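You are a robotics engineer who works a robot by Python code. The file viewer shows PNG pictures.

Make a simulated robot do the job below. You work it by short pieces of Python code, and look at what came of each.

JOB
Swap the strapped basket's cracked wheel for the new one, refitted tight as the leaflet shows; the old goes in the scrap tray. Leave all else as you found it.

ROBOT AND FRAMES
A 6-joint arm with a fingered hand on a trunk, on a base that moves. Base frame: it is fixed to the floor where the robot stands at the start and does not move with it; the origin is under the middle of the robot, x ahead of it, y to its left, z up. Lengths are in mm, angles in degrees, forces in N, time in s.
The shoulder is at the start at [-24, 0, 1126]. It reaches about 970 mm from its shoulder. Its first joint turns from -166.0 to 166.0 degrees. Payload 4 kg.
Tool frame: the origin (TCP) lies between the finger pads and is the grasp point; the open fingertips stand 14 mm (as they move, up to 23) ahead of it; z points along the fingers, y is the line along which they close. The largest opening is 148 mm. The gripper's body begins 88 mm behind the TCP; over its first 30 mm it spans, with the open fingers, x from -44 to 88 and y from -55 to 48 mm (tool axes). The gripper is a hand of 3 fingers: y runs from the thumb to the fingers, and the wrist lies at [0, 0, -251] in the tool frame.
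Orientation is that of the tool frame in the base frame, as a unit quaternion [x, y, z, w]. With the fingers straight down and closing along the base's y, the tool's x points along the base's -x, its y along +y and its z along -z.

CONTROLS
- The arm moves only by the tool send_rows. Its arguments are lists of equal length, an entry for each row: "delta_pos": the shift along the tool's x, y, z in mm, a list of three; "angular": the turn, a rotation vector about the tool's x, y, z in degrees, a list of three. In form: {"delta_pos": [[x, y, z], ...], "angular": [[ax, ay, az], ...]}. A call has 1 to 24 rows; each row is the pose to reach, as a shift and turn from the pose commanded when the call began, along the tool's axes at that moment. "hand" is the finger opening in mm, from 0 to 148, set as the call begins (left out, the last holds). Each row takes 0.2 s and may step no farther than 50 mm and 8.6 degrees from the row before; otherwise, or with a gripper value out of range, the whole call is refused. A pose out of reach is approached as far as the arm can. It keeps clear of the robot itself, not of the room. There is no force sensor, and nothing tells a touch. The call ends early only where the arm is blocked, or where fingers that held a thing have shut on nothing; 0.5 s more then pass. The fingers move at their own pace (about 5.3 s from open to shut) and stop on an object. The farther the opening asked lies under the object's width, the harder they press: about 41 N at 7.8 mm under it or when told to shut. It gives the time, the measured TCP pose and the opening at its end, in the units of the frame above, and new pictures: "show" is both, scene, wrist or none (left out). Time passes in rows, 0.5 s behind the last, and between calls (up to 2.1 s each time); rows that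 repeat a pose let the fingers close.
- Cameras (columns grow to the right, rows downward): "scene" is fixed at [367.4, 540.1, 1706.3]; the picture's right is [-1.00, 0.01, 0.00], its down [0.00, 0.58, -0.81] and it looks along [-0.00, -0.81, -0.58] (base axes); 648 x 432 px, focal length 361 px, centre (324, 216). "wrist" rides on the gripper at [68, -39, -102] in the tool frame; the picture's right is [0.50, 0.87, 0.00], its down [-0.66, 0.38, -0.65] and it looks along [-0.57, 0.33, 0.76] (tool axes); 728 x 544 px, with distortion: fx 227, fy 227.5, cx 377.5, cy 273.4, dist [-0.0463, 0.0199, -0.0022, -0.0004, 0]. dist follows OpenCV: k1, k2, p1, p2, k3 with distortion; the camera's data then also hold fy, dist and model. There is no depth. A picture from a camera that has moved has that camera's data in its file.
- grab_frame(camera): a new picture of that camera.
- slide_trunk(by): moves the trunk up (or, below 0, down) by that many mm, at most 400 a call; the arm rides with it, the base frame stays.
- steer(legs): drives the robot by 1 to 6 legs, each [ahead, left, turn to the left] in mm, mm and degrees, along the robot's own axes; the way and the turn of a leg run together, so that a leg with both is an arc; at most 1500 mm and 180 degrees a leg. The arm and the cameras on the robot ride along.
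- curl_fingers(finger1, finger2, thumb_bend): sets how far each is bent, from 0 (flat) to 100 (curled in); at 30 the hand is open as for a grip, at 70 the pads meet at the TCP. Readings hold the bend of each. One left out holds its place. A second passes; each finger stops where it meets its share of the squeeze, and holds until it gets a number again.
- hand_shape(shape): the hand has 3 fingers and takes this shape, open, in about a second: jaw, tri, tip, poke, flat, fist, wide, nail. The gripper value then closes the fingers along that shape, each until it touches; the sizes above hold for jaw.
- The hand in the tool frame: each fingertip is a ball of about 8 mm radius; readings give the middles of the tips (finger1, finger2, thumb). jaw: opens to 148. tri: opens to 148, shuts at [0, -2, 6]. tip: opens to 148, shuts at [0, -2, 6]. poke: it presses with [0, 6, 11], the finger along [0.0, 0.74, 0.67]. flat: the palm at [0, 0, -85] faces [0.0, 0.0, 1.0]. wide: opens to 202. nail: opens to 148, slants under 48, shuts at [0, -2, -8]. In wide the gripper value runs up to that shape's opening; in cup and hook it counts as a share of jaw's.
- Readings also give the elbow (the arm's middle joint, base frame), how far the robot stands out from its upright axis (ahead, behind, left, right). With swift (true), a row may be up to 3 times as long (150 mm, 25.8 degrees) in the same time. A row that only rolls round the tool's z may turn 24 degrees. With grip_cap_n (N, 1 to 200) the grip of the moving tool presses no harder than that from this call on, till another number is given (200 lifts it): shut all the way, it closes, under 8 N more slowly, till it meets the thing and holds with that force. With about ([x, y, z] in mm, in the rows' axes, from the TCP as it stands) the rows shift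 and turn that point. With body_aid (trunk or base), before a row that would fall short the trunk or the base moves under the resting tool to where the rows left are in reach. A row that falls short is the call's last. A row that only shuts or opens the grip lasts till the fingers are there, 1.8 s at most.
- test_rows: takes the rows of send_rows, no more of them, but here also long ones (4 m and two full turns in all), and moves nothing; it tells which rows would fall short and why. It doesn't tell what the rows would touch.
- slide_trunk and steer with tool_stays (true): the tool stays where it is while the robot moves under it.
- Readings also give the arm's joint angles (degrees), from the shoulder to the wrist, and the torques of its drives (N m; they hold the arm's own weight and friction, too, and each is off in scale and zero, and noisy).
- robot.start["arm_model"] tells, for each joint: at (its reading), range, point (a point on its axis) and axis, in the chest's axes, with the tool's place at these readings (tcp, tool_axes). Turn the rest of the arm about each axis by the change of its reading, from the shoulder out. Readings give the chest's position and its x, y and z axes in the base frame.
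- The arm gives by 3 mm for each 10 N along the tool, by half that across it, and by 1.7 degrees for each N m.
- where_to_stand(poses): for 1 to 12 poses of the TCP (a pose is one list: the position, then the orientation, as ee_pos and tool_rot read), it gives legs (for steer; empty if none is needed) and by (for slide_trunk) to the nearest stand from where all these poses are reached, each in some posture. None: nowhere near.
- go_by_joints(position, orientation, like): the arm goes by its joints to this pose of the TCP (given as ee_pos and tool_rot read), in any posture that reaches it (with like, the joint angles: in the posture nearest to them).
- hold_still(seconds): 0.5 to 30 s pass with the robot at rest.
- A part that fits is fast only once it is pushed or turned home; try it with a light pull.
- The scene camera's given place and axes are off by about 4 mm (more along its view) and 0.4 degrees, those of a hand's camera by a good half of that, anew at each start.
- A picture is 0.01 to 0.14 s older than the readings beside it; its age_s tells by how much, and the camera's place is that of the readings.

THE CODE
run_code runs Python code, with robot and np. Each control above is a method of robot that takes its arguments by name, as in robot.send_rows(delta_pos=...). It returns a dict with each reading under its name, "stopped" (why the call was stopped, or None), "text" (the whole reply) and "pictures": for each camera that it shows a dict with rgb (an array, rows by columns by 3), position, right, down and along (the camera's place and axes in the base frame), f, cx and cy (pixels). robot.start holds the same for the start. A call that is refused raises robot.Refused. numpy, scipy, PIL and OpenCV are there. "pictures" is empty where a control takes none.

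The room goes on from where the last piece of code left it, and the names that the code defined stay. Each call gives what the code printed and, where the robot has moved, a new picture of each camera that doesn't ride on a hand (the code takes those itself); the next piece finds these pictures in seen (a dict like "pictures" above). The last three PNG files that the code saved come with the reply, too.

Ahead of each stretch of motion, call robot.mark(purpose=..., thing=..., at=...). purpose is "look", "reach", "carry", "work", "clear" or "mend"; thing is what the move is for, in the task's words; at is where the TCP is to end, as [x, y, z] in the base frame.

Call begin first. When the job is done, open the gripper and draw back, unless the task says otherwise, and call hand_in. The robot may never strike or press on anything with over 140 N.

Request:
begin()

```text
The code runs in /workdir/runs/start0.
time_s: 0.0
ee_pos: [274.7, -310.2, 1059.4]
tool_rot: [0.0, 1.0, 0.0, 0.0]
grip_width: 148.0
shape: jaw
bend: [30.0, 30.0, 30.0]
fingertips: [[71.8, 41.4, 5.7], [-70.6, 41.3, 6.5], [0.0, -81.9, 6.4]]
joint angles: [48.6, 8.9, 0.0, 111.5, 6.9, 54.8, -142.4]
joint torques: [0.68, -13.49, 0.35, -6.35, 0.07, -0.09, 0.01]
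elbow: [85.4, -70.8, 1478.8]
trunk travel left (down, up): [-276.0, 41.0]
robot x, y, heading: [0.6, -0.7, -0.0]
stands out: [358.0, 277.0, 335.0, 401.0]
chest position: [-54.8, -0.9, 1130.5]
chest axes: [[0.9914, 0.0, -0.1312], [0.0, 1.0, 0.0], [0.1312, 0.0, 0.9914]]
at 0 s; pictures: scene
```

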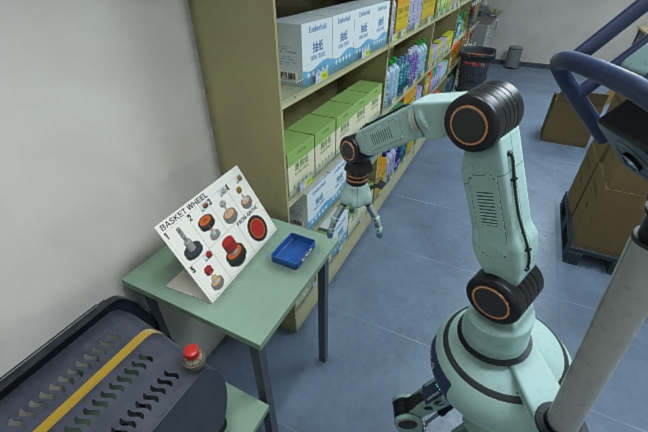

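```python
from PIL import Image
import cv2, json
print({k:v for k,v in robot.start.items() if k not in ('pictures','text')})
s=robot.grab_frame(camera='scene'); w=robot.grab_frame(camera='wrist')
ps=s['pictures']['scene']; pw=w['pictures']['wrist']
for p in (ps,pw): print({k:v for k,v in p.items() if k!='rgb'})
Image.fromarray(ps['rgb']).resize((1944,1296),Image.LANCZOS).save('s.png')
Image.fromarray(ps['rgb'][150:320,140:330]).resize((1330,1190),Image.LANCZOS).save('s2.png')
Image.fromarray(pw['rgb']).resize((1456,1088),Image.LANCZOS).save('w.png')
```

```text
{'stopped': None, 'time_s': 0.0, 'ee_pos': [274.7, -310.2, 1059.4], 'tool_rot': [0.0, 1.0, 0.0, 0.0], 'grip_width': 148.0, 'shape': 'jaw', 'bend': [30.0, 30.0, 30.0], 'fingertips': [[71.8, 41.4, 5.7], [-70.6, 41.3, 6.5], [0.0, -81.9, 6.4]], 'joint angles': [48.6, 8.9, 0.0, 111.5, 6.9, 54.8, -142.4], 'joint torques': [0.68, -13.49, 0.35, -6.35, 0.07, -0.09, 0.01], 'elbow': [85.4, -70.8, 1478.8], 'trunk travel left (down, up)': [-276.0, 41.0], 'robot x, y, heading': [0.6, -0.7, -0.0], 'stands out': [358.0, 277.0, 335.0, 401.0], 'chest position': [-54.8, -0.9, 1130.5], 'chest axes': [[0.9914, 0.0, -0.1312], [0.0, 1.0, 0.0], [0.1312, 0.0, 0.9914]], 'arm_model': {'at': [48.65, 8.9, 0.0, 111.51, 6.94, 54.78, -142.42], 'range': [[-164.0, 164.0], [-84.0, 118.0], [0.0, 0.0], [2.0, 147.0], [-164.0, 164.0], [-115.0, 115.0], [-172.0, 172.0]], 'point': [[30.0, 0.0, -167.5], [30.0, 0.0, 0.0], [41.5, -13.0, 111.0], [93.1, -71.7, 364.0], [168.8, -157.7, 340.8], [302.7, -309.9, 221.9], [311.9, -309.9, 152.5]], 'axis': [[0.0, 0.0, -1.0], [0.7507, 0.6607, 0.0], [0.0, 0.0, 0.0], [0.7507, 0.6607, 0.0], [0.5698, -0.6474, -0.5062], [0.7856, 0.6099, 0.1042], [0.1314, 0.0, -0.9913]], 'slides': [False, False, False, False, False, False, False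], 'tcp': [335.7, -309.8, -26.6], 'tool_axes': [[-0.9913, -0.0001, -0.1314], [-0.0001, 1.0, 0.0], [0.1314, 0.0, -0.9913]]}}
{'position': array([ 367.4,  540.1, 1706.3]), 'right': array([-1.    ,  0.0051,  0.    ]), 'down': array([ 0.003,  0.585, -0.811]), 'along': array([-0.0041, -0.811 , -0.585 ]), 'f': 361.1, 'cx': 324.0, 'cy': 216.0, 'age_s': 0.128}
{'position': array([ 205.9, -348.4, 1162.5]), 'right': array([-4.999e-01,  8.661e-01, -2.000e-04]), 'down': array([0.6548, 0.3781, 0.6545]), 'along': array([ 0.5669,  0.3271, -0.7561]), 'f': 227.0, 'cx': 377.5, 'cy': 273.4, 'fy': 227.5, 'dist': array([-0.0463,  0.0199, -0.0022, -0.0004,  0.    ]), 'model': 'radial', 'age_s': 0.122}
at 0 s; pictures: s.png, s2.png, w.png
```

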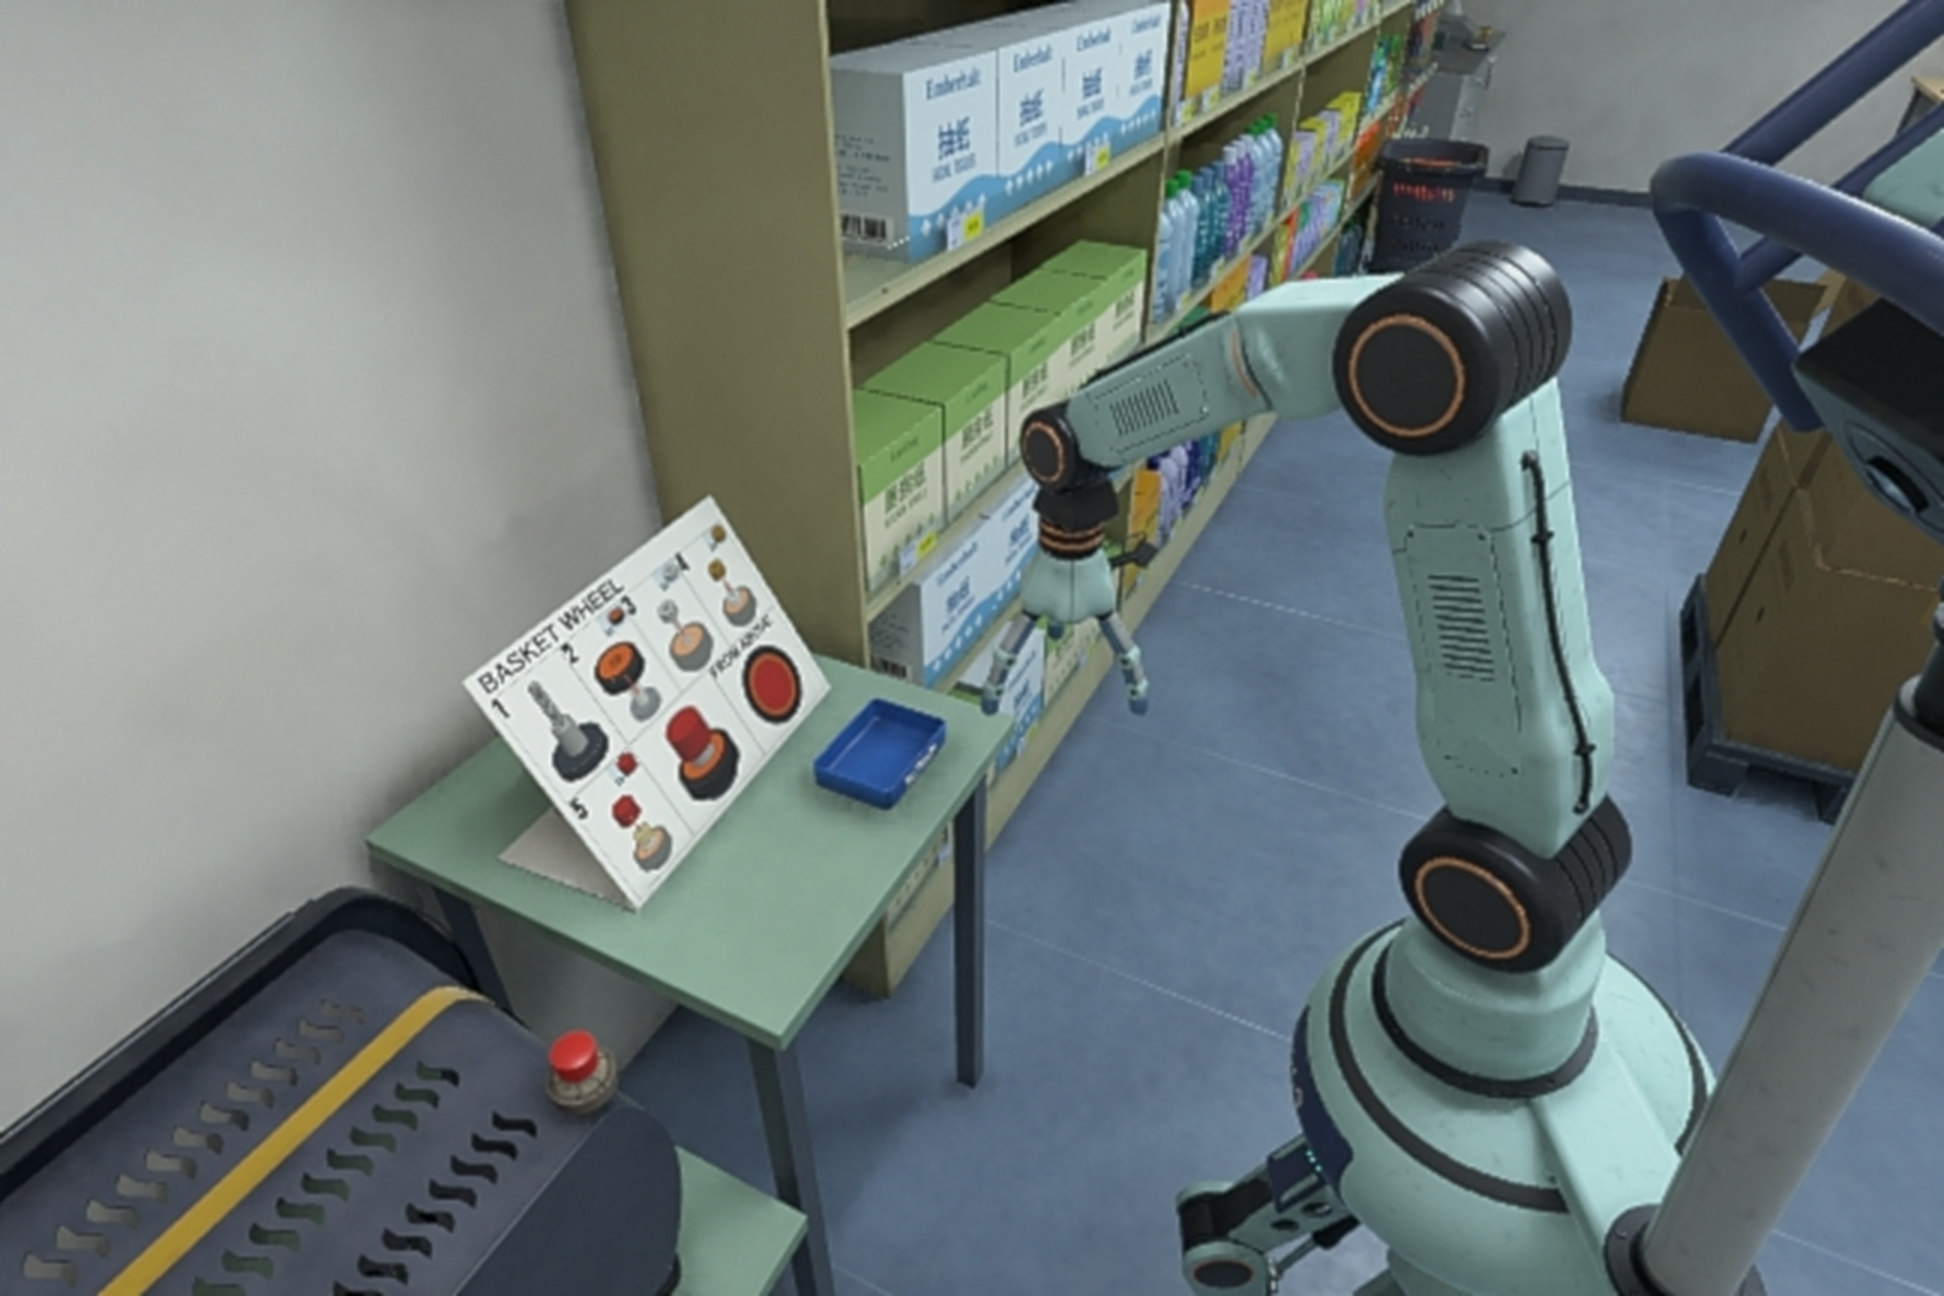

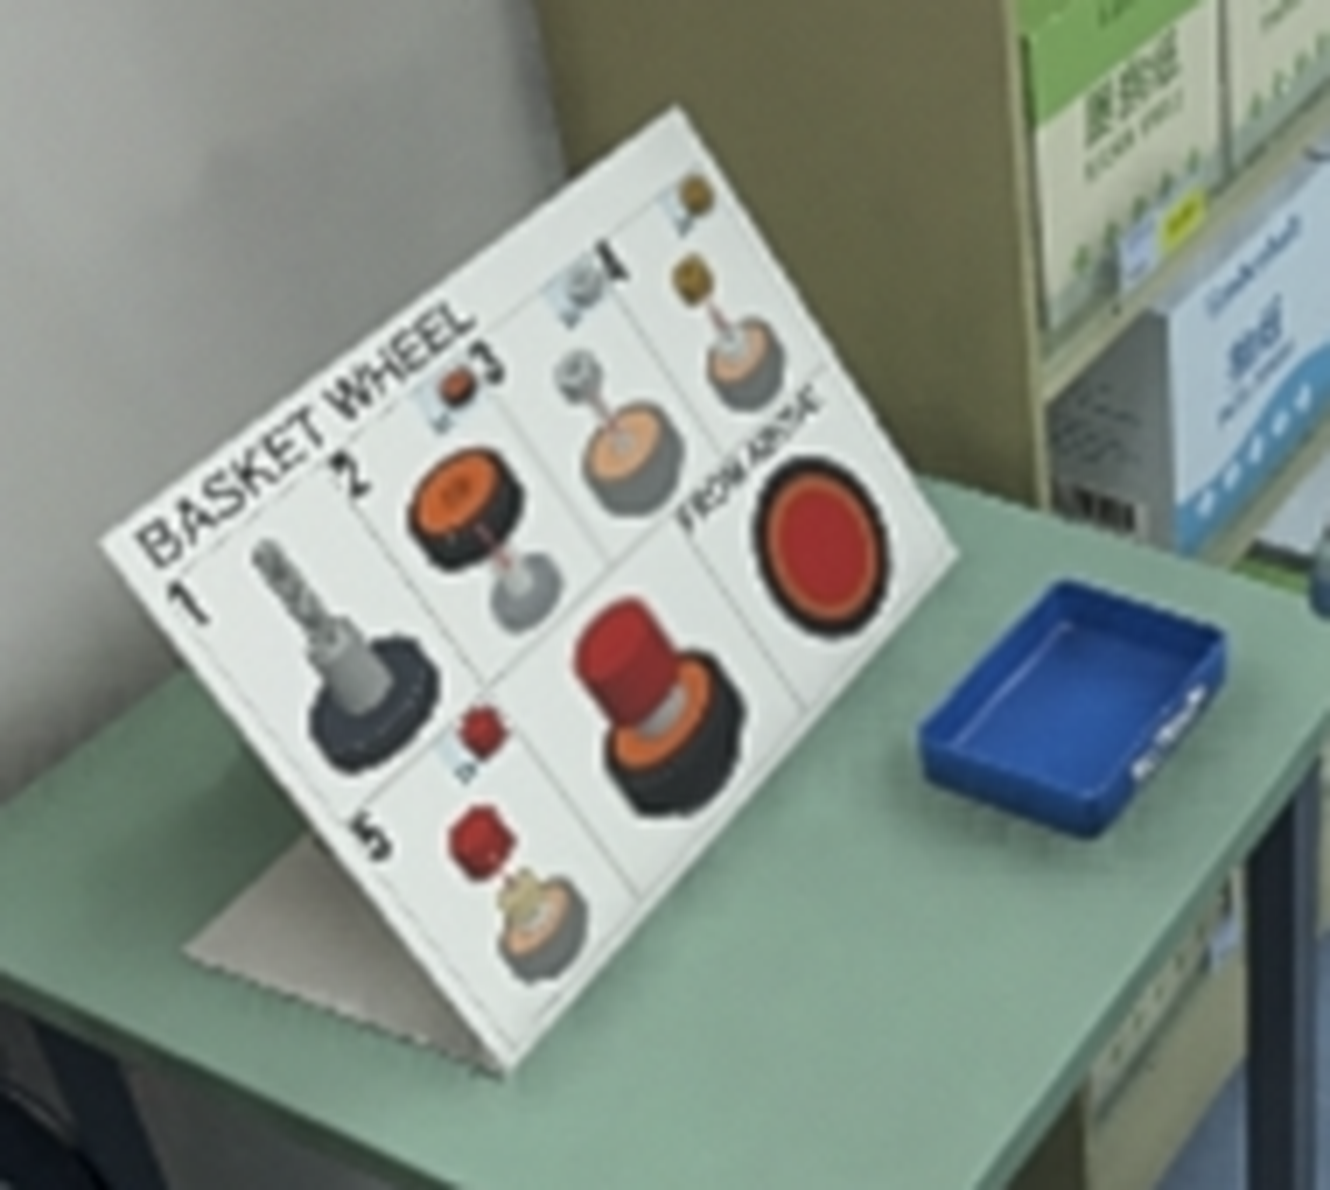

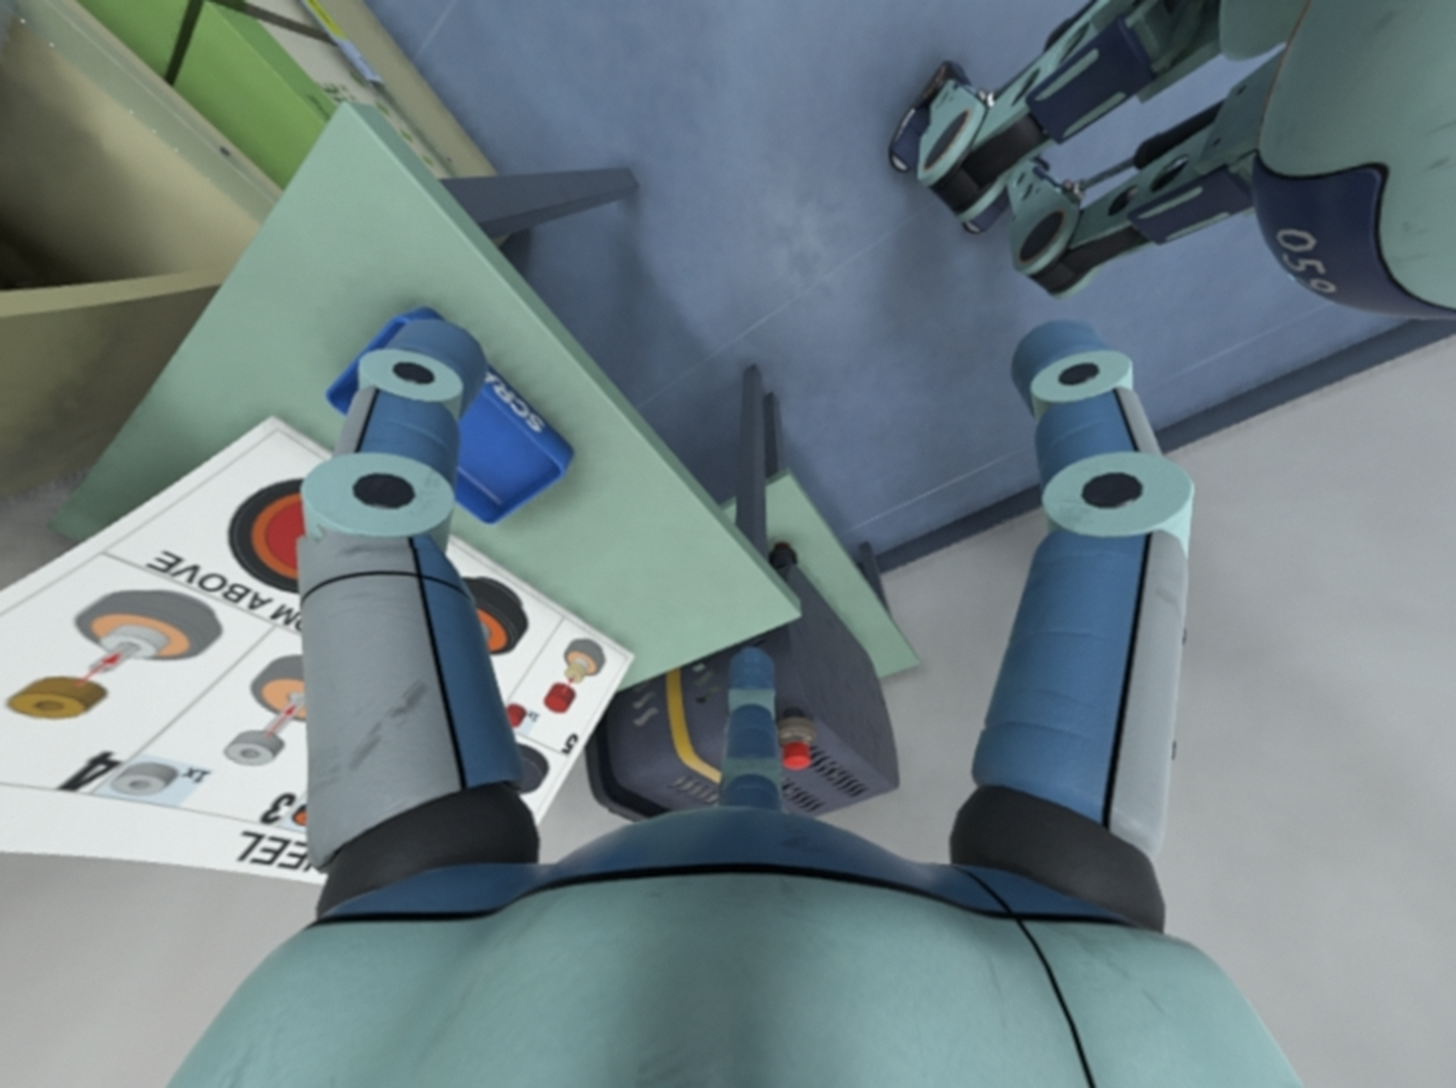

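```python
from scipy.spatial.transform import Rotation as Rot
def ray(p,u,v):
    if 'dist' in p:
        K=np.array([[p['f'],0,p['cx']],[0,p['fy'],p['cy']],[0,0,1.]])
        x,y=cv2.undistortPointsIter(np.array([[[u,v]]],float),K,np.array(p['dist']),None,None,(3,100,1e-9))[0,0]
    else:
        x,y=(u-p['cx'])/p['f'],(v-p['cy'])/p['f']
    d=x*np.array(p['right'])+y*np.array(p['down'])+np.array(p['along'])
    return np.array(p['position'],float),d/np.linalg.norm(d)
def proj(p,X):
    X=np.atleast_2d(np.array(X,float))-p['position']
    c=np.stack([X@p['right'],X@p['down'],X@p['along']],1)
    if 'dist' in p:
        K=np.array([[p['f'],0,p['cx']],[0,p['fy'],p['cy']],[0,0,1.]])
        return cv2.projectPoints(c,np.zeros(3),np.zeros(3),K,np.array(p['dist']))[0][:,0]
    return np.stack([p['cx']+p['f']*c[:,0]/c[:,2],p['cy']+p['f']*c[:,1]/c[:,2]],1)
def tri(*rs):
    A=np.zeros((3,3));b=np.zeros(3)
    for o,d in rs:
        M=np.eye(3)-np.outer(d,d);A+=M;b+=M@o
    X=np.linalg.solve(A,b)
    return X.round(1),[round(float(np.linalg.norm(np.cross(X-o,d))),1) for o,d in rs]
def onz(p,u,v,z):
    o,d=ray(p,u,v);return (o+d*(z-o[2])/d[2]).round(1)
def crop(p,u0,v0,u1,v1,k,name):
    Image.fromarray(p['rgb'][v0:v1,u0:u1]).resize(((u1-u0)*k,(v1-v0)*k),Image.BICUBIC).save(name)
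print('cap',tri(ray(ps,573/3,1050/3),ray(pw,796/2,760/2)))
print('table corner',tri(ray(ps,783/3,1035/3),ray(pw,800/2,610/2)))
print('table corner2',tri(ray(ps,1013/3,720/3),ray(pw,345/2,102/2)))
print('leaflet',tri(ray(ps,637/3,908/3),ray(pw,633/2,655/2)),tri(ray(ps,831/3,688/3),ray(pw,274/2,417/2)))
print('tray',tri(ray(ps,888/3,795/3),ray(pw,572/2,455/2)),tri(ray(ps,814/3,768/3),ray(pw,492/2,523/2)))
print('low table',tri(ray(ps,806/3,1218/3),ray(pw,789/2,472/2)))
crop(ps,150,320,290,432,10,'a.png')
crop(pw,290,220,470,420,7,'b.png')
```

```text
cap (array([699.4,  -1.8, 899.2]), [0.9, 0.9])
table corner (array([545.7, -89.2, 792.3]), [0.9, 0.9])
table corner2 (array([ 307.5, -574.2,  784.3]), [0.4, 0.4])
leaflet (array([ 721.6, -238.4,  803. ]), [0.2, 0.2]) (array([ 553.2, -620.9,  804.2]), [1.3, 1.3])
tray (array([ 458.1, -390.2,  818.2]), [4.9, 4.9]) (array([ 552.9, -432.3,  829.2]), [1.2, 1.2])
low table (array([551.4, -80.2, 459.1]), [1.9, 1.9])
at 0 s; pictures: a.png, b.png
```

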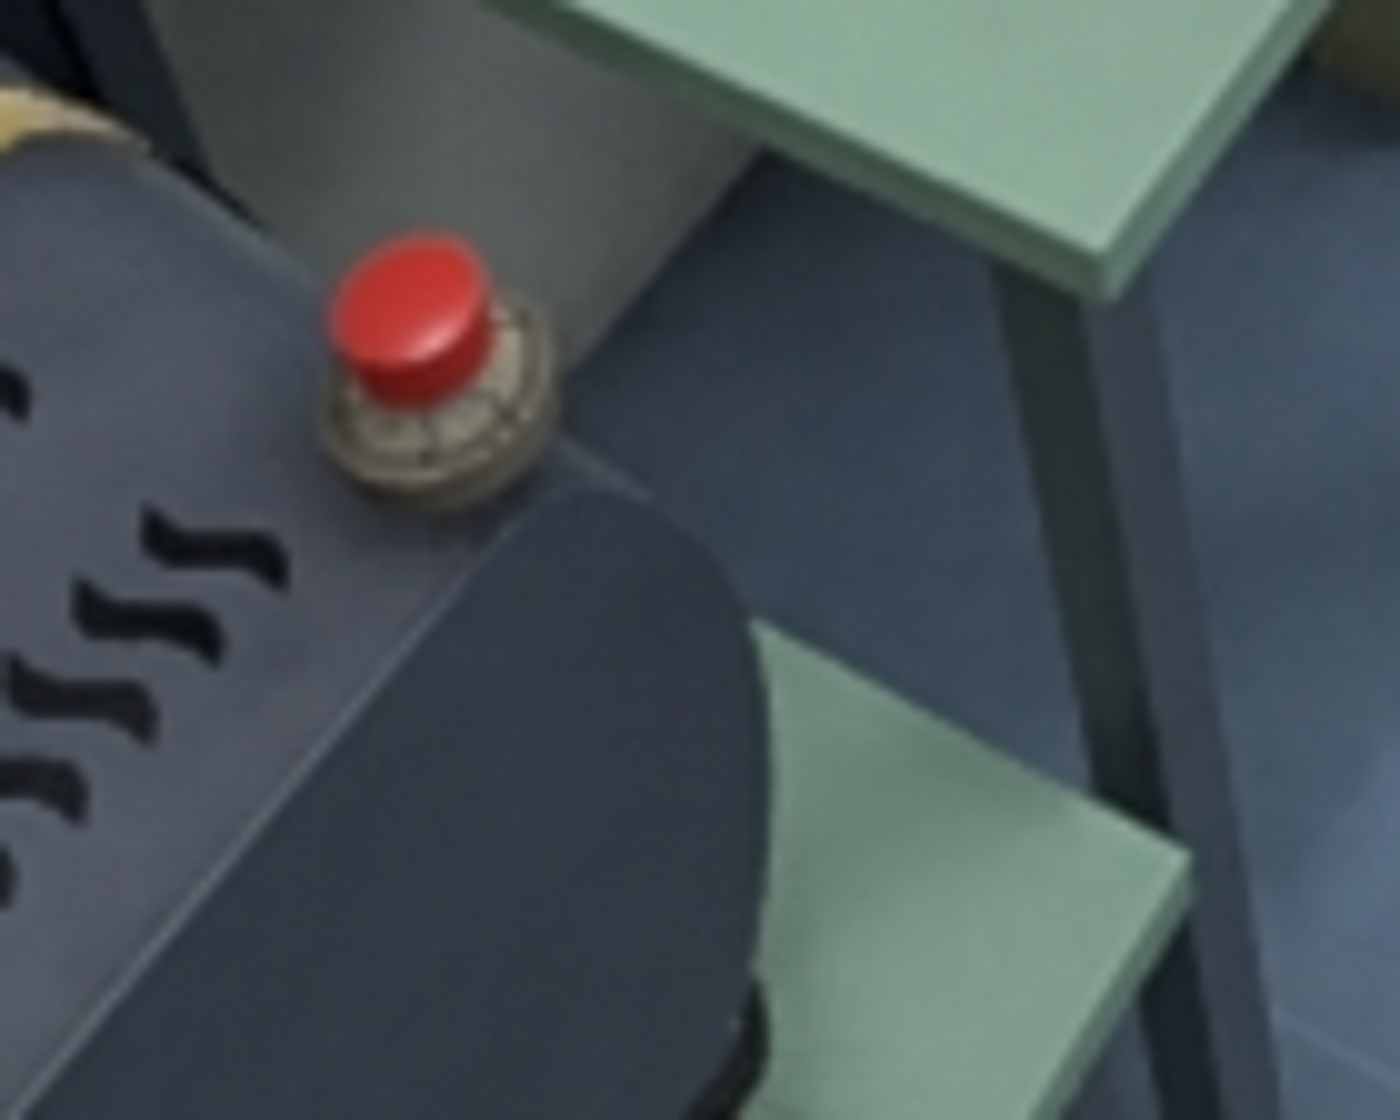

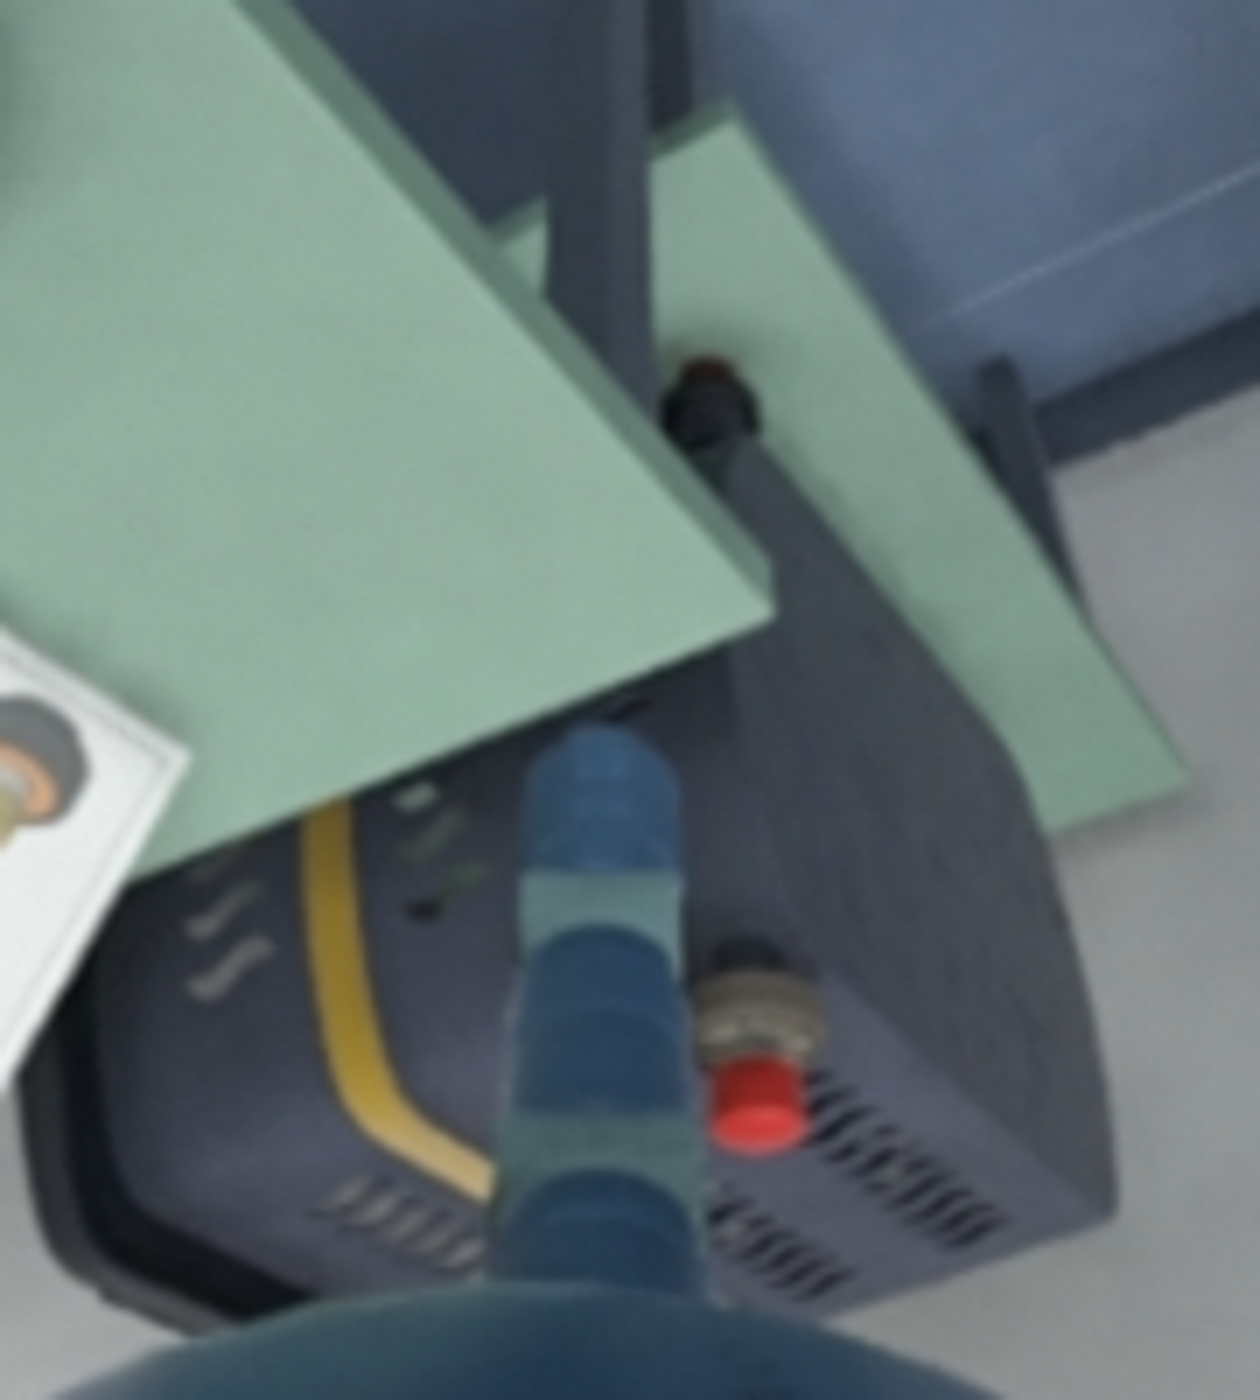

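```python
def avg(cam,n=8):
    ims=[robot.grab_frame(camera=cam)['pictures'][cam] for _ in range(n)]
    p=dict(ims[-1]);p['rgb']=np.mean([i['rgb'].astype(float) for i in ims],0).round().astype(np.uint8);return p
ps=avg('scene');pw=avg('wrist')
ps0,pw0=ps,pw
crop(ps,420,0,648,160,8,'a.png')
crop(ps,110,130,430,350,6,'b.png')
crop(pw,0,0,400,460,4,'c.png')
```

```text
at 0 s; pictures: a.png, b.png, c.png
```

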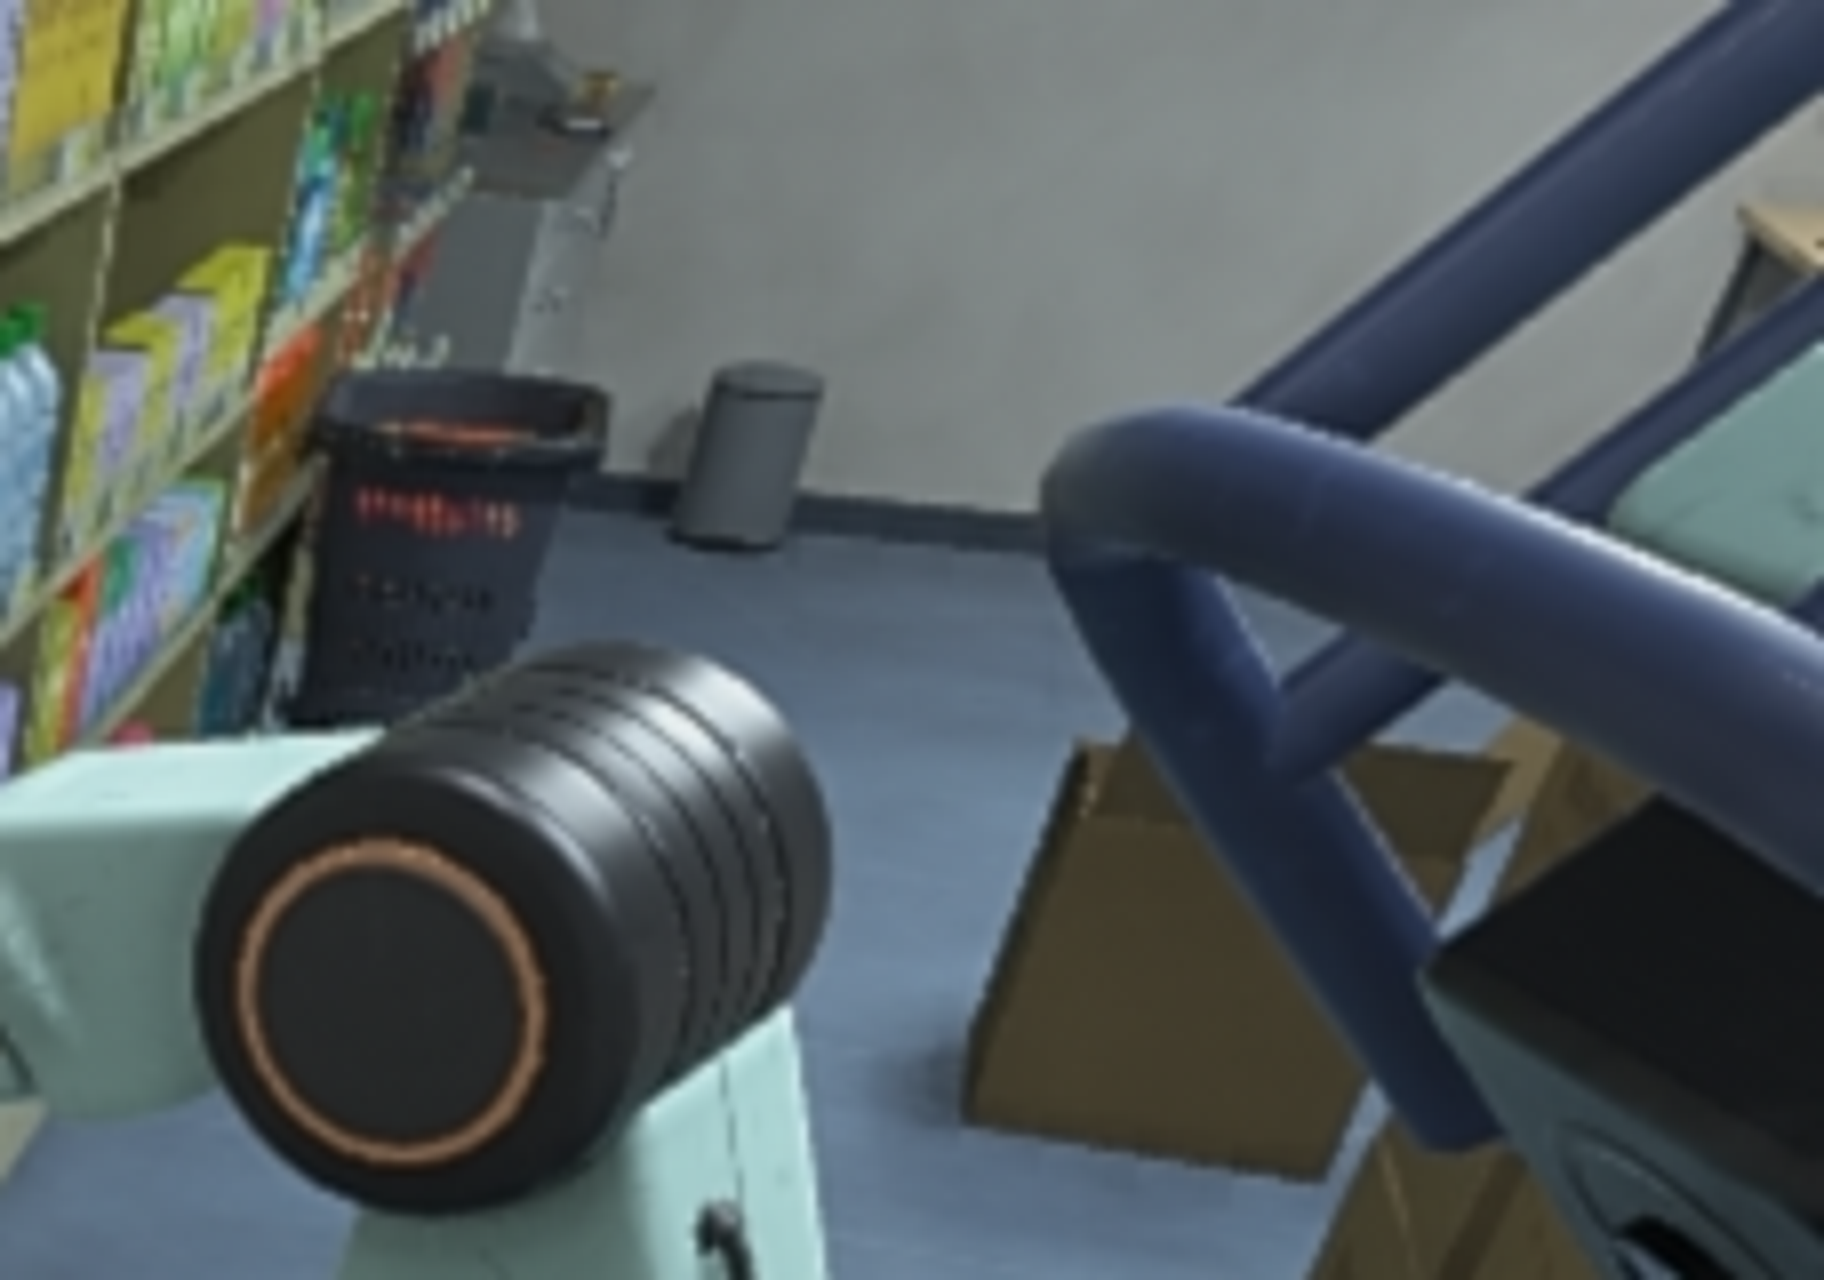

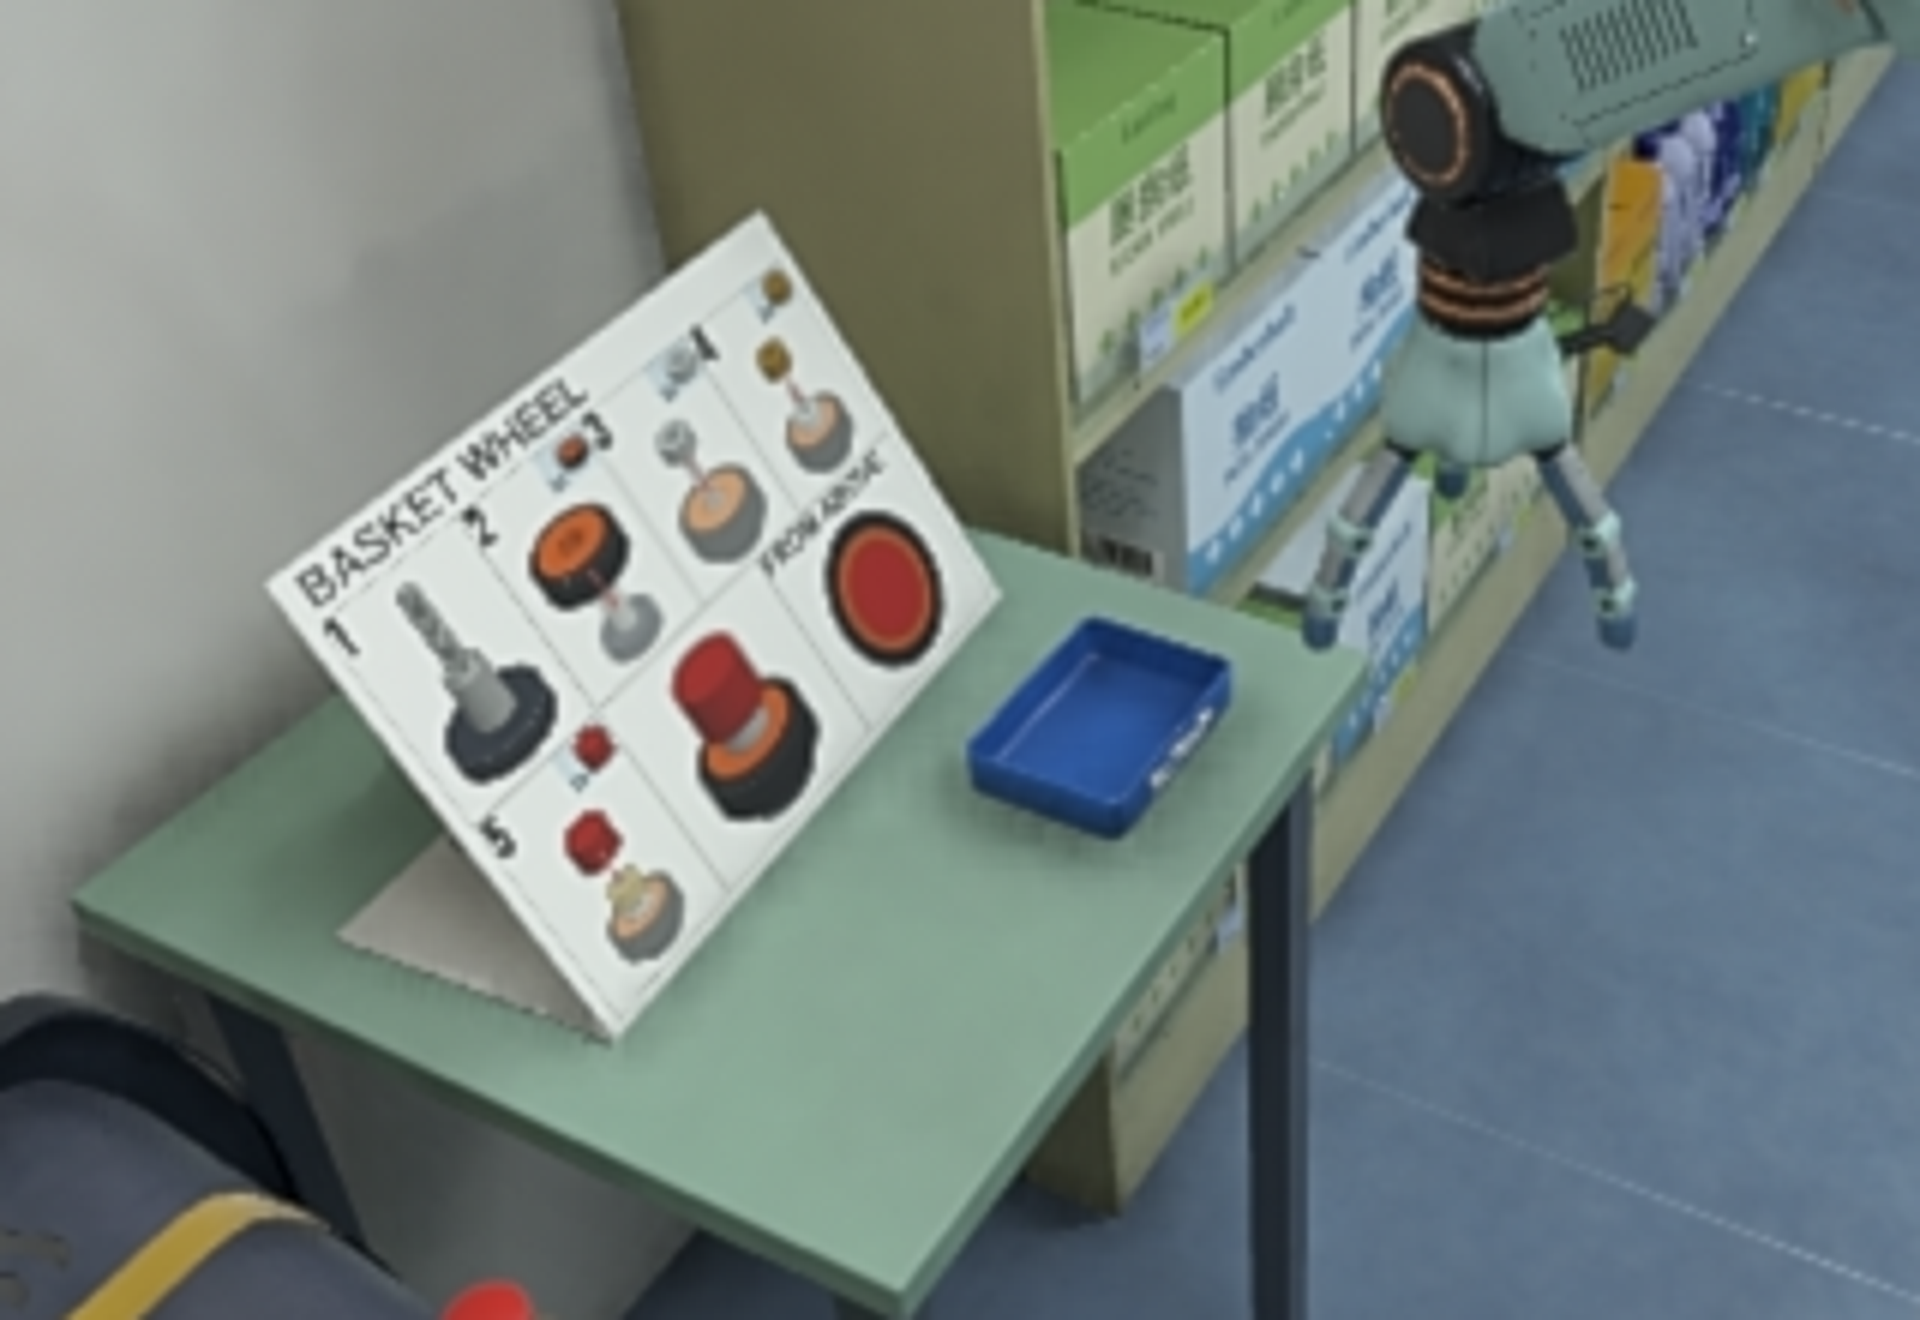

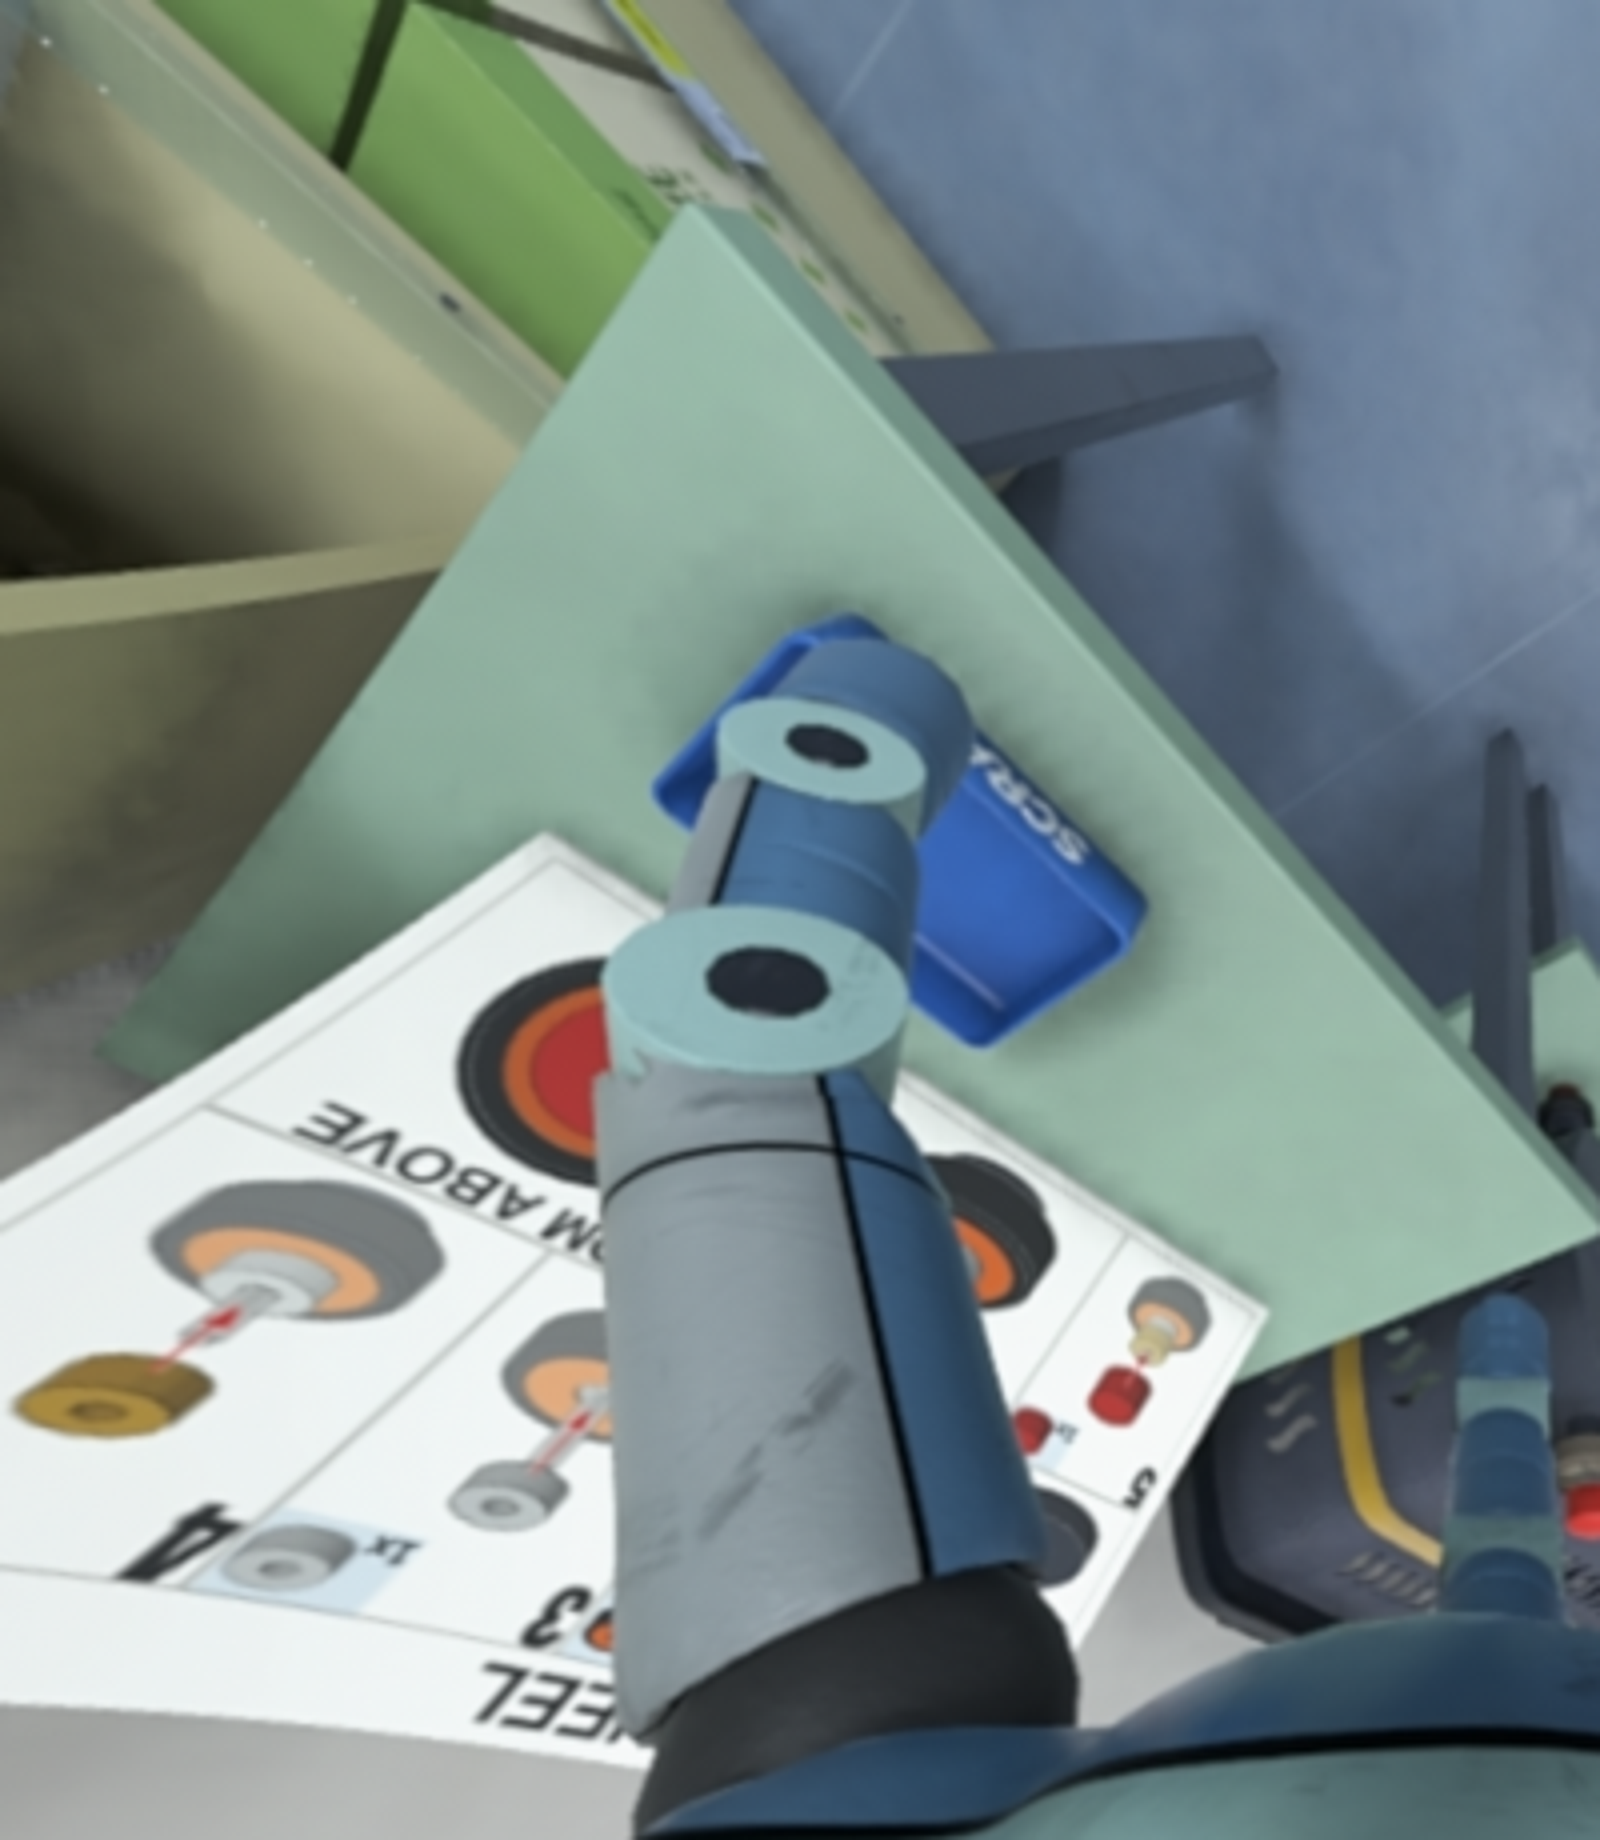

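```python
print('left wall',[onz(pw,u/2,v/2,0) for u,v in [(880,555),(1030,490),(1170,425),(1440,320)]])
print('far wall',[onz(ps,420+u/8,v/8,0) for u,v in [(580,505),(1040,550)]])
print('bin',onz(ps,420+730/8,550/8,0),'basket2',onz(ps,420+400/8,730/8,0))
print('carton',[onz(ps,420+u/8,v/8,0) for u,v in [(965,1120),(1325,1180)]])
print('pallet',[onz(ps,u/3,v/3,0) for u,v in [(1690,785),(1830,820),(1680,640)]])
print('shelf',[onz(ps,u/3,v/3,0) for u,v in [(888,995),(1170,585),(1275,425)]])
print('front wall',[onz(ps,u/3,v/3,0) for u,v in [(625,1063),(680,1010)]])
print('table back',onz(ps,367/3,843/3,790))
print('wood table',onz(ps,420+1740/8,205/8,750),'counter',onz(ps,420+650/8,90/8,900),onz(ps,420+570/8,195/8,900),onz(ps,420+580/8,125/8,900))
print('low table',onz(pw,919/2,662/2,459))
print('tray',[onz(ps,110+u/6,130+v/6,825) for u,v in [(965,755),(1092,612),(1238,660),(1125,808)]])
AM=robot.start['arm_model']
def fk(q,st):
    R=np.eye(3);t=np.zeros(3);pts=[]
    for i in range(7):
        a=np.array(AM['axis'][i]);p=np.array(AM['point'][i])
        pts.append(R@p+t)
        if np.linalg.norm(a)<.5: continue
        Ri=Rot.from_rotvec(a/np.linalg.norm(a)*np.radians(q[i]-AM['at'][i])).as_matrix()
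        t=R@(p-Ri@p)+t;R=R@Ri
    C=np.array(st['chest axes']).T;c=np.array(st['chest position'])
    return C@(R@np.array(AM['tcp'])+t)+c, C@R@np.array(AM['tool_axes']).T,[C@p+c for p in pts]
print(fk(robot.start['joint angles'],robot.start))
print(robot.where_to_stand(poses=[[699,-2,880,0,1,0,0],[699,-2,1000,0,1,0,0],[470,-480,820,0,1,0,0]])['text'])
```

```text
left wall [array([894.3, 547.3,   0. ]), array([451.2, 777.7,   0. ]), array([105.5, 941.2,   0. ]), array([-335.8, 1205.6,    0. ])]
far wall [array([-2965.3, -6918.2,     0. ]), array([-3867.9, -6481.1,    -0. ])]
bin [-3147.9 -6484.7     0. ] basket2 [-1924.6 -5119.4     0. ]
carton [array([-2122.7, -3294.4,     0. ]), array([-2518.4, -3094. ,     0. ])]
pallet [array([-1286.7, -1280.5,     0. ]), array([-1534.6, -1166.9,     0. ]), array([-1570.7, -1852.8,     0. ])]
shelf [array([ 517.7, -720.3,    0. ]), array([ -226. , -2137.8,     0. ]), array([ -793.5, -3255.7,     0. ])]
front wall [array([ 972. , -581.1,    0. ]), array([ 898.5, -689.6,    0. ])]
table back [1063.  -348.1  790. ]
wood table [-4940.7 -6232.7   750. ] counter [-2832.5 -6805.9   900. ] [-2077.5 -5295.3   900. ] [-2454.5 -6229.5   900. ]
low table [866.  536.2 459. ]
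tray [array([ 554.9, -436.3,  825. ]), array([ 487.5, -574.8,  825. ]), array([ 391.3, -525.1,  825. ]), array([ 455.9, -389.7,  825. ])]
(array([ 274.67680403, -310.50227401, 1060.1021908 ]), array([[-1.00001393e+00, -1.03492880e-03, -3.38069551e-04],
       [-1.03569842e-03,  9.99999467e-01, -8.71442811e-05],
       [ 3.38159634e-04, -7.36597595e-05, -1.00001446e+00]]), [array([-4.703400e+01, -9.000000e-01,  9.605045e+02]), array([-2.505800e+01, -9.000000e-01,  1.126564e+03]), array([ 9.17542734e-01, -1.38899594e+01,  1.23509911e+03]), array([  85.31814812,  -72.54490757, 1479.14667396]), array([ 157.40294051, -158.48185007, 1446.22398489]), array([ 274.70164354, -310.58048429, 1310.79472279]), array([ 274.67877562, -310.58658416, 1240.78452505])])
legs: [[150.0, -75.0, 0.0]]
by: 0.0
at 0 s; pictures: scene
```

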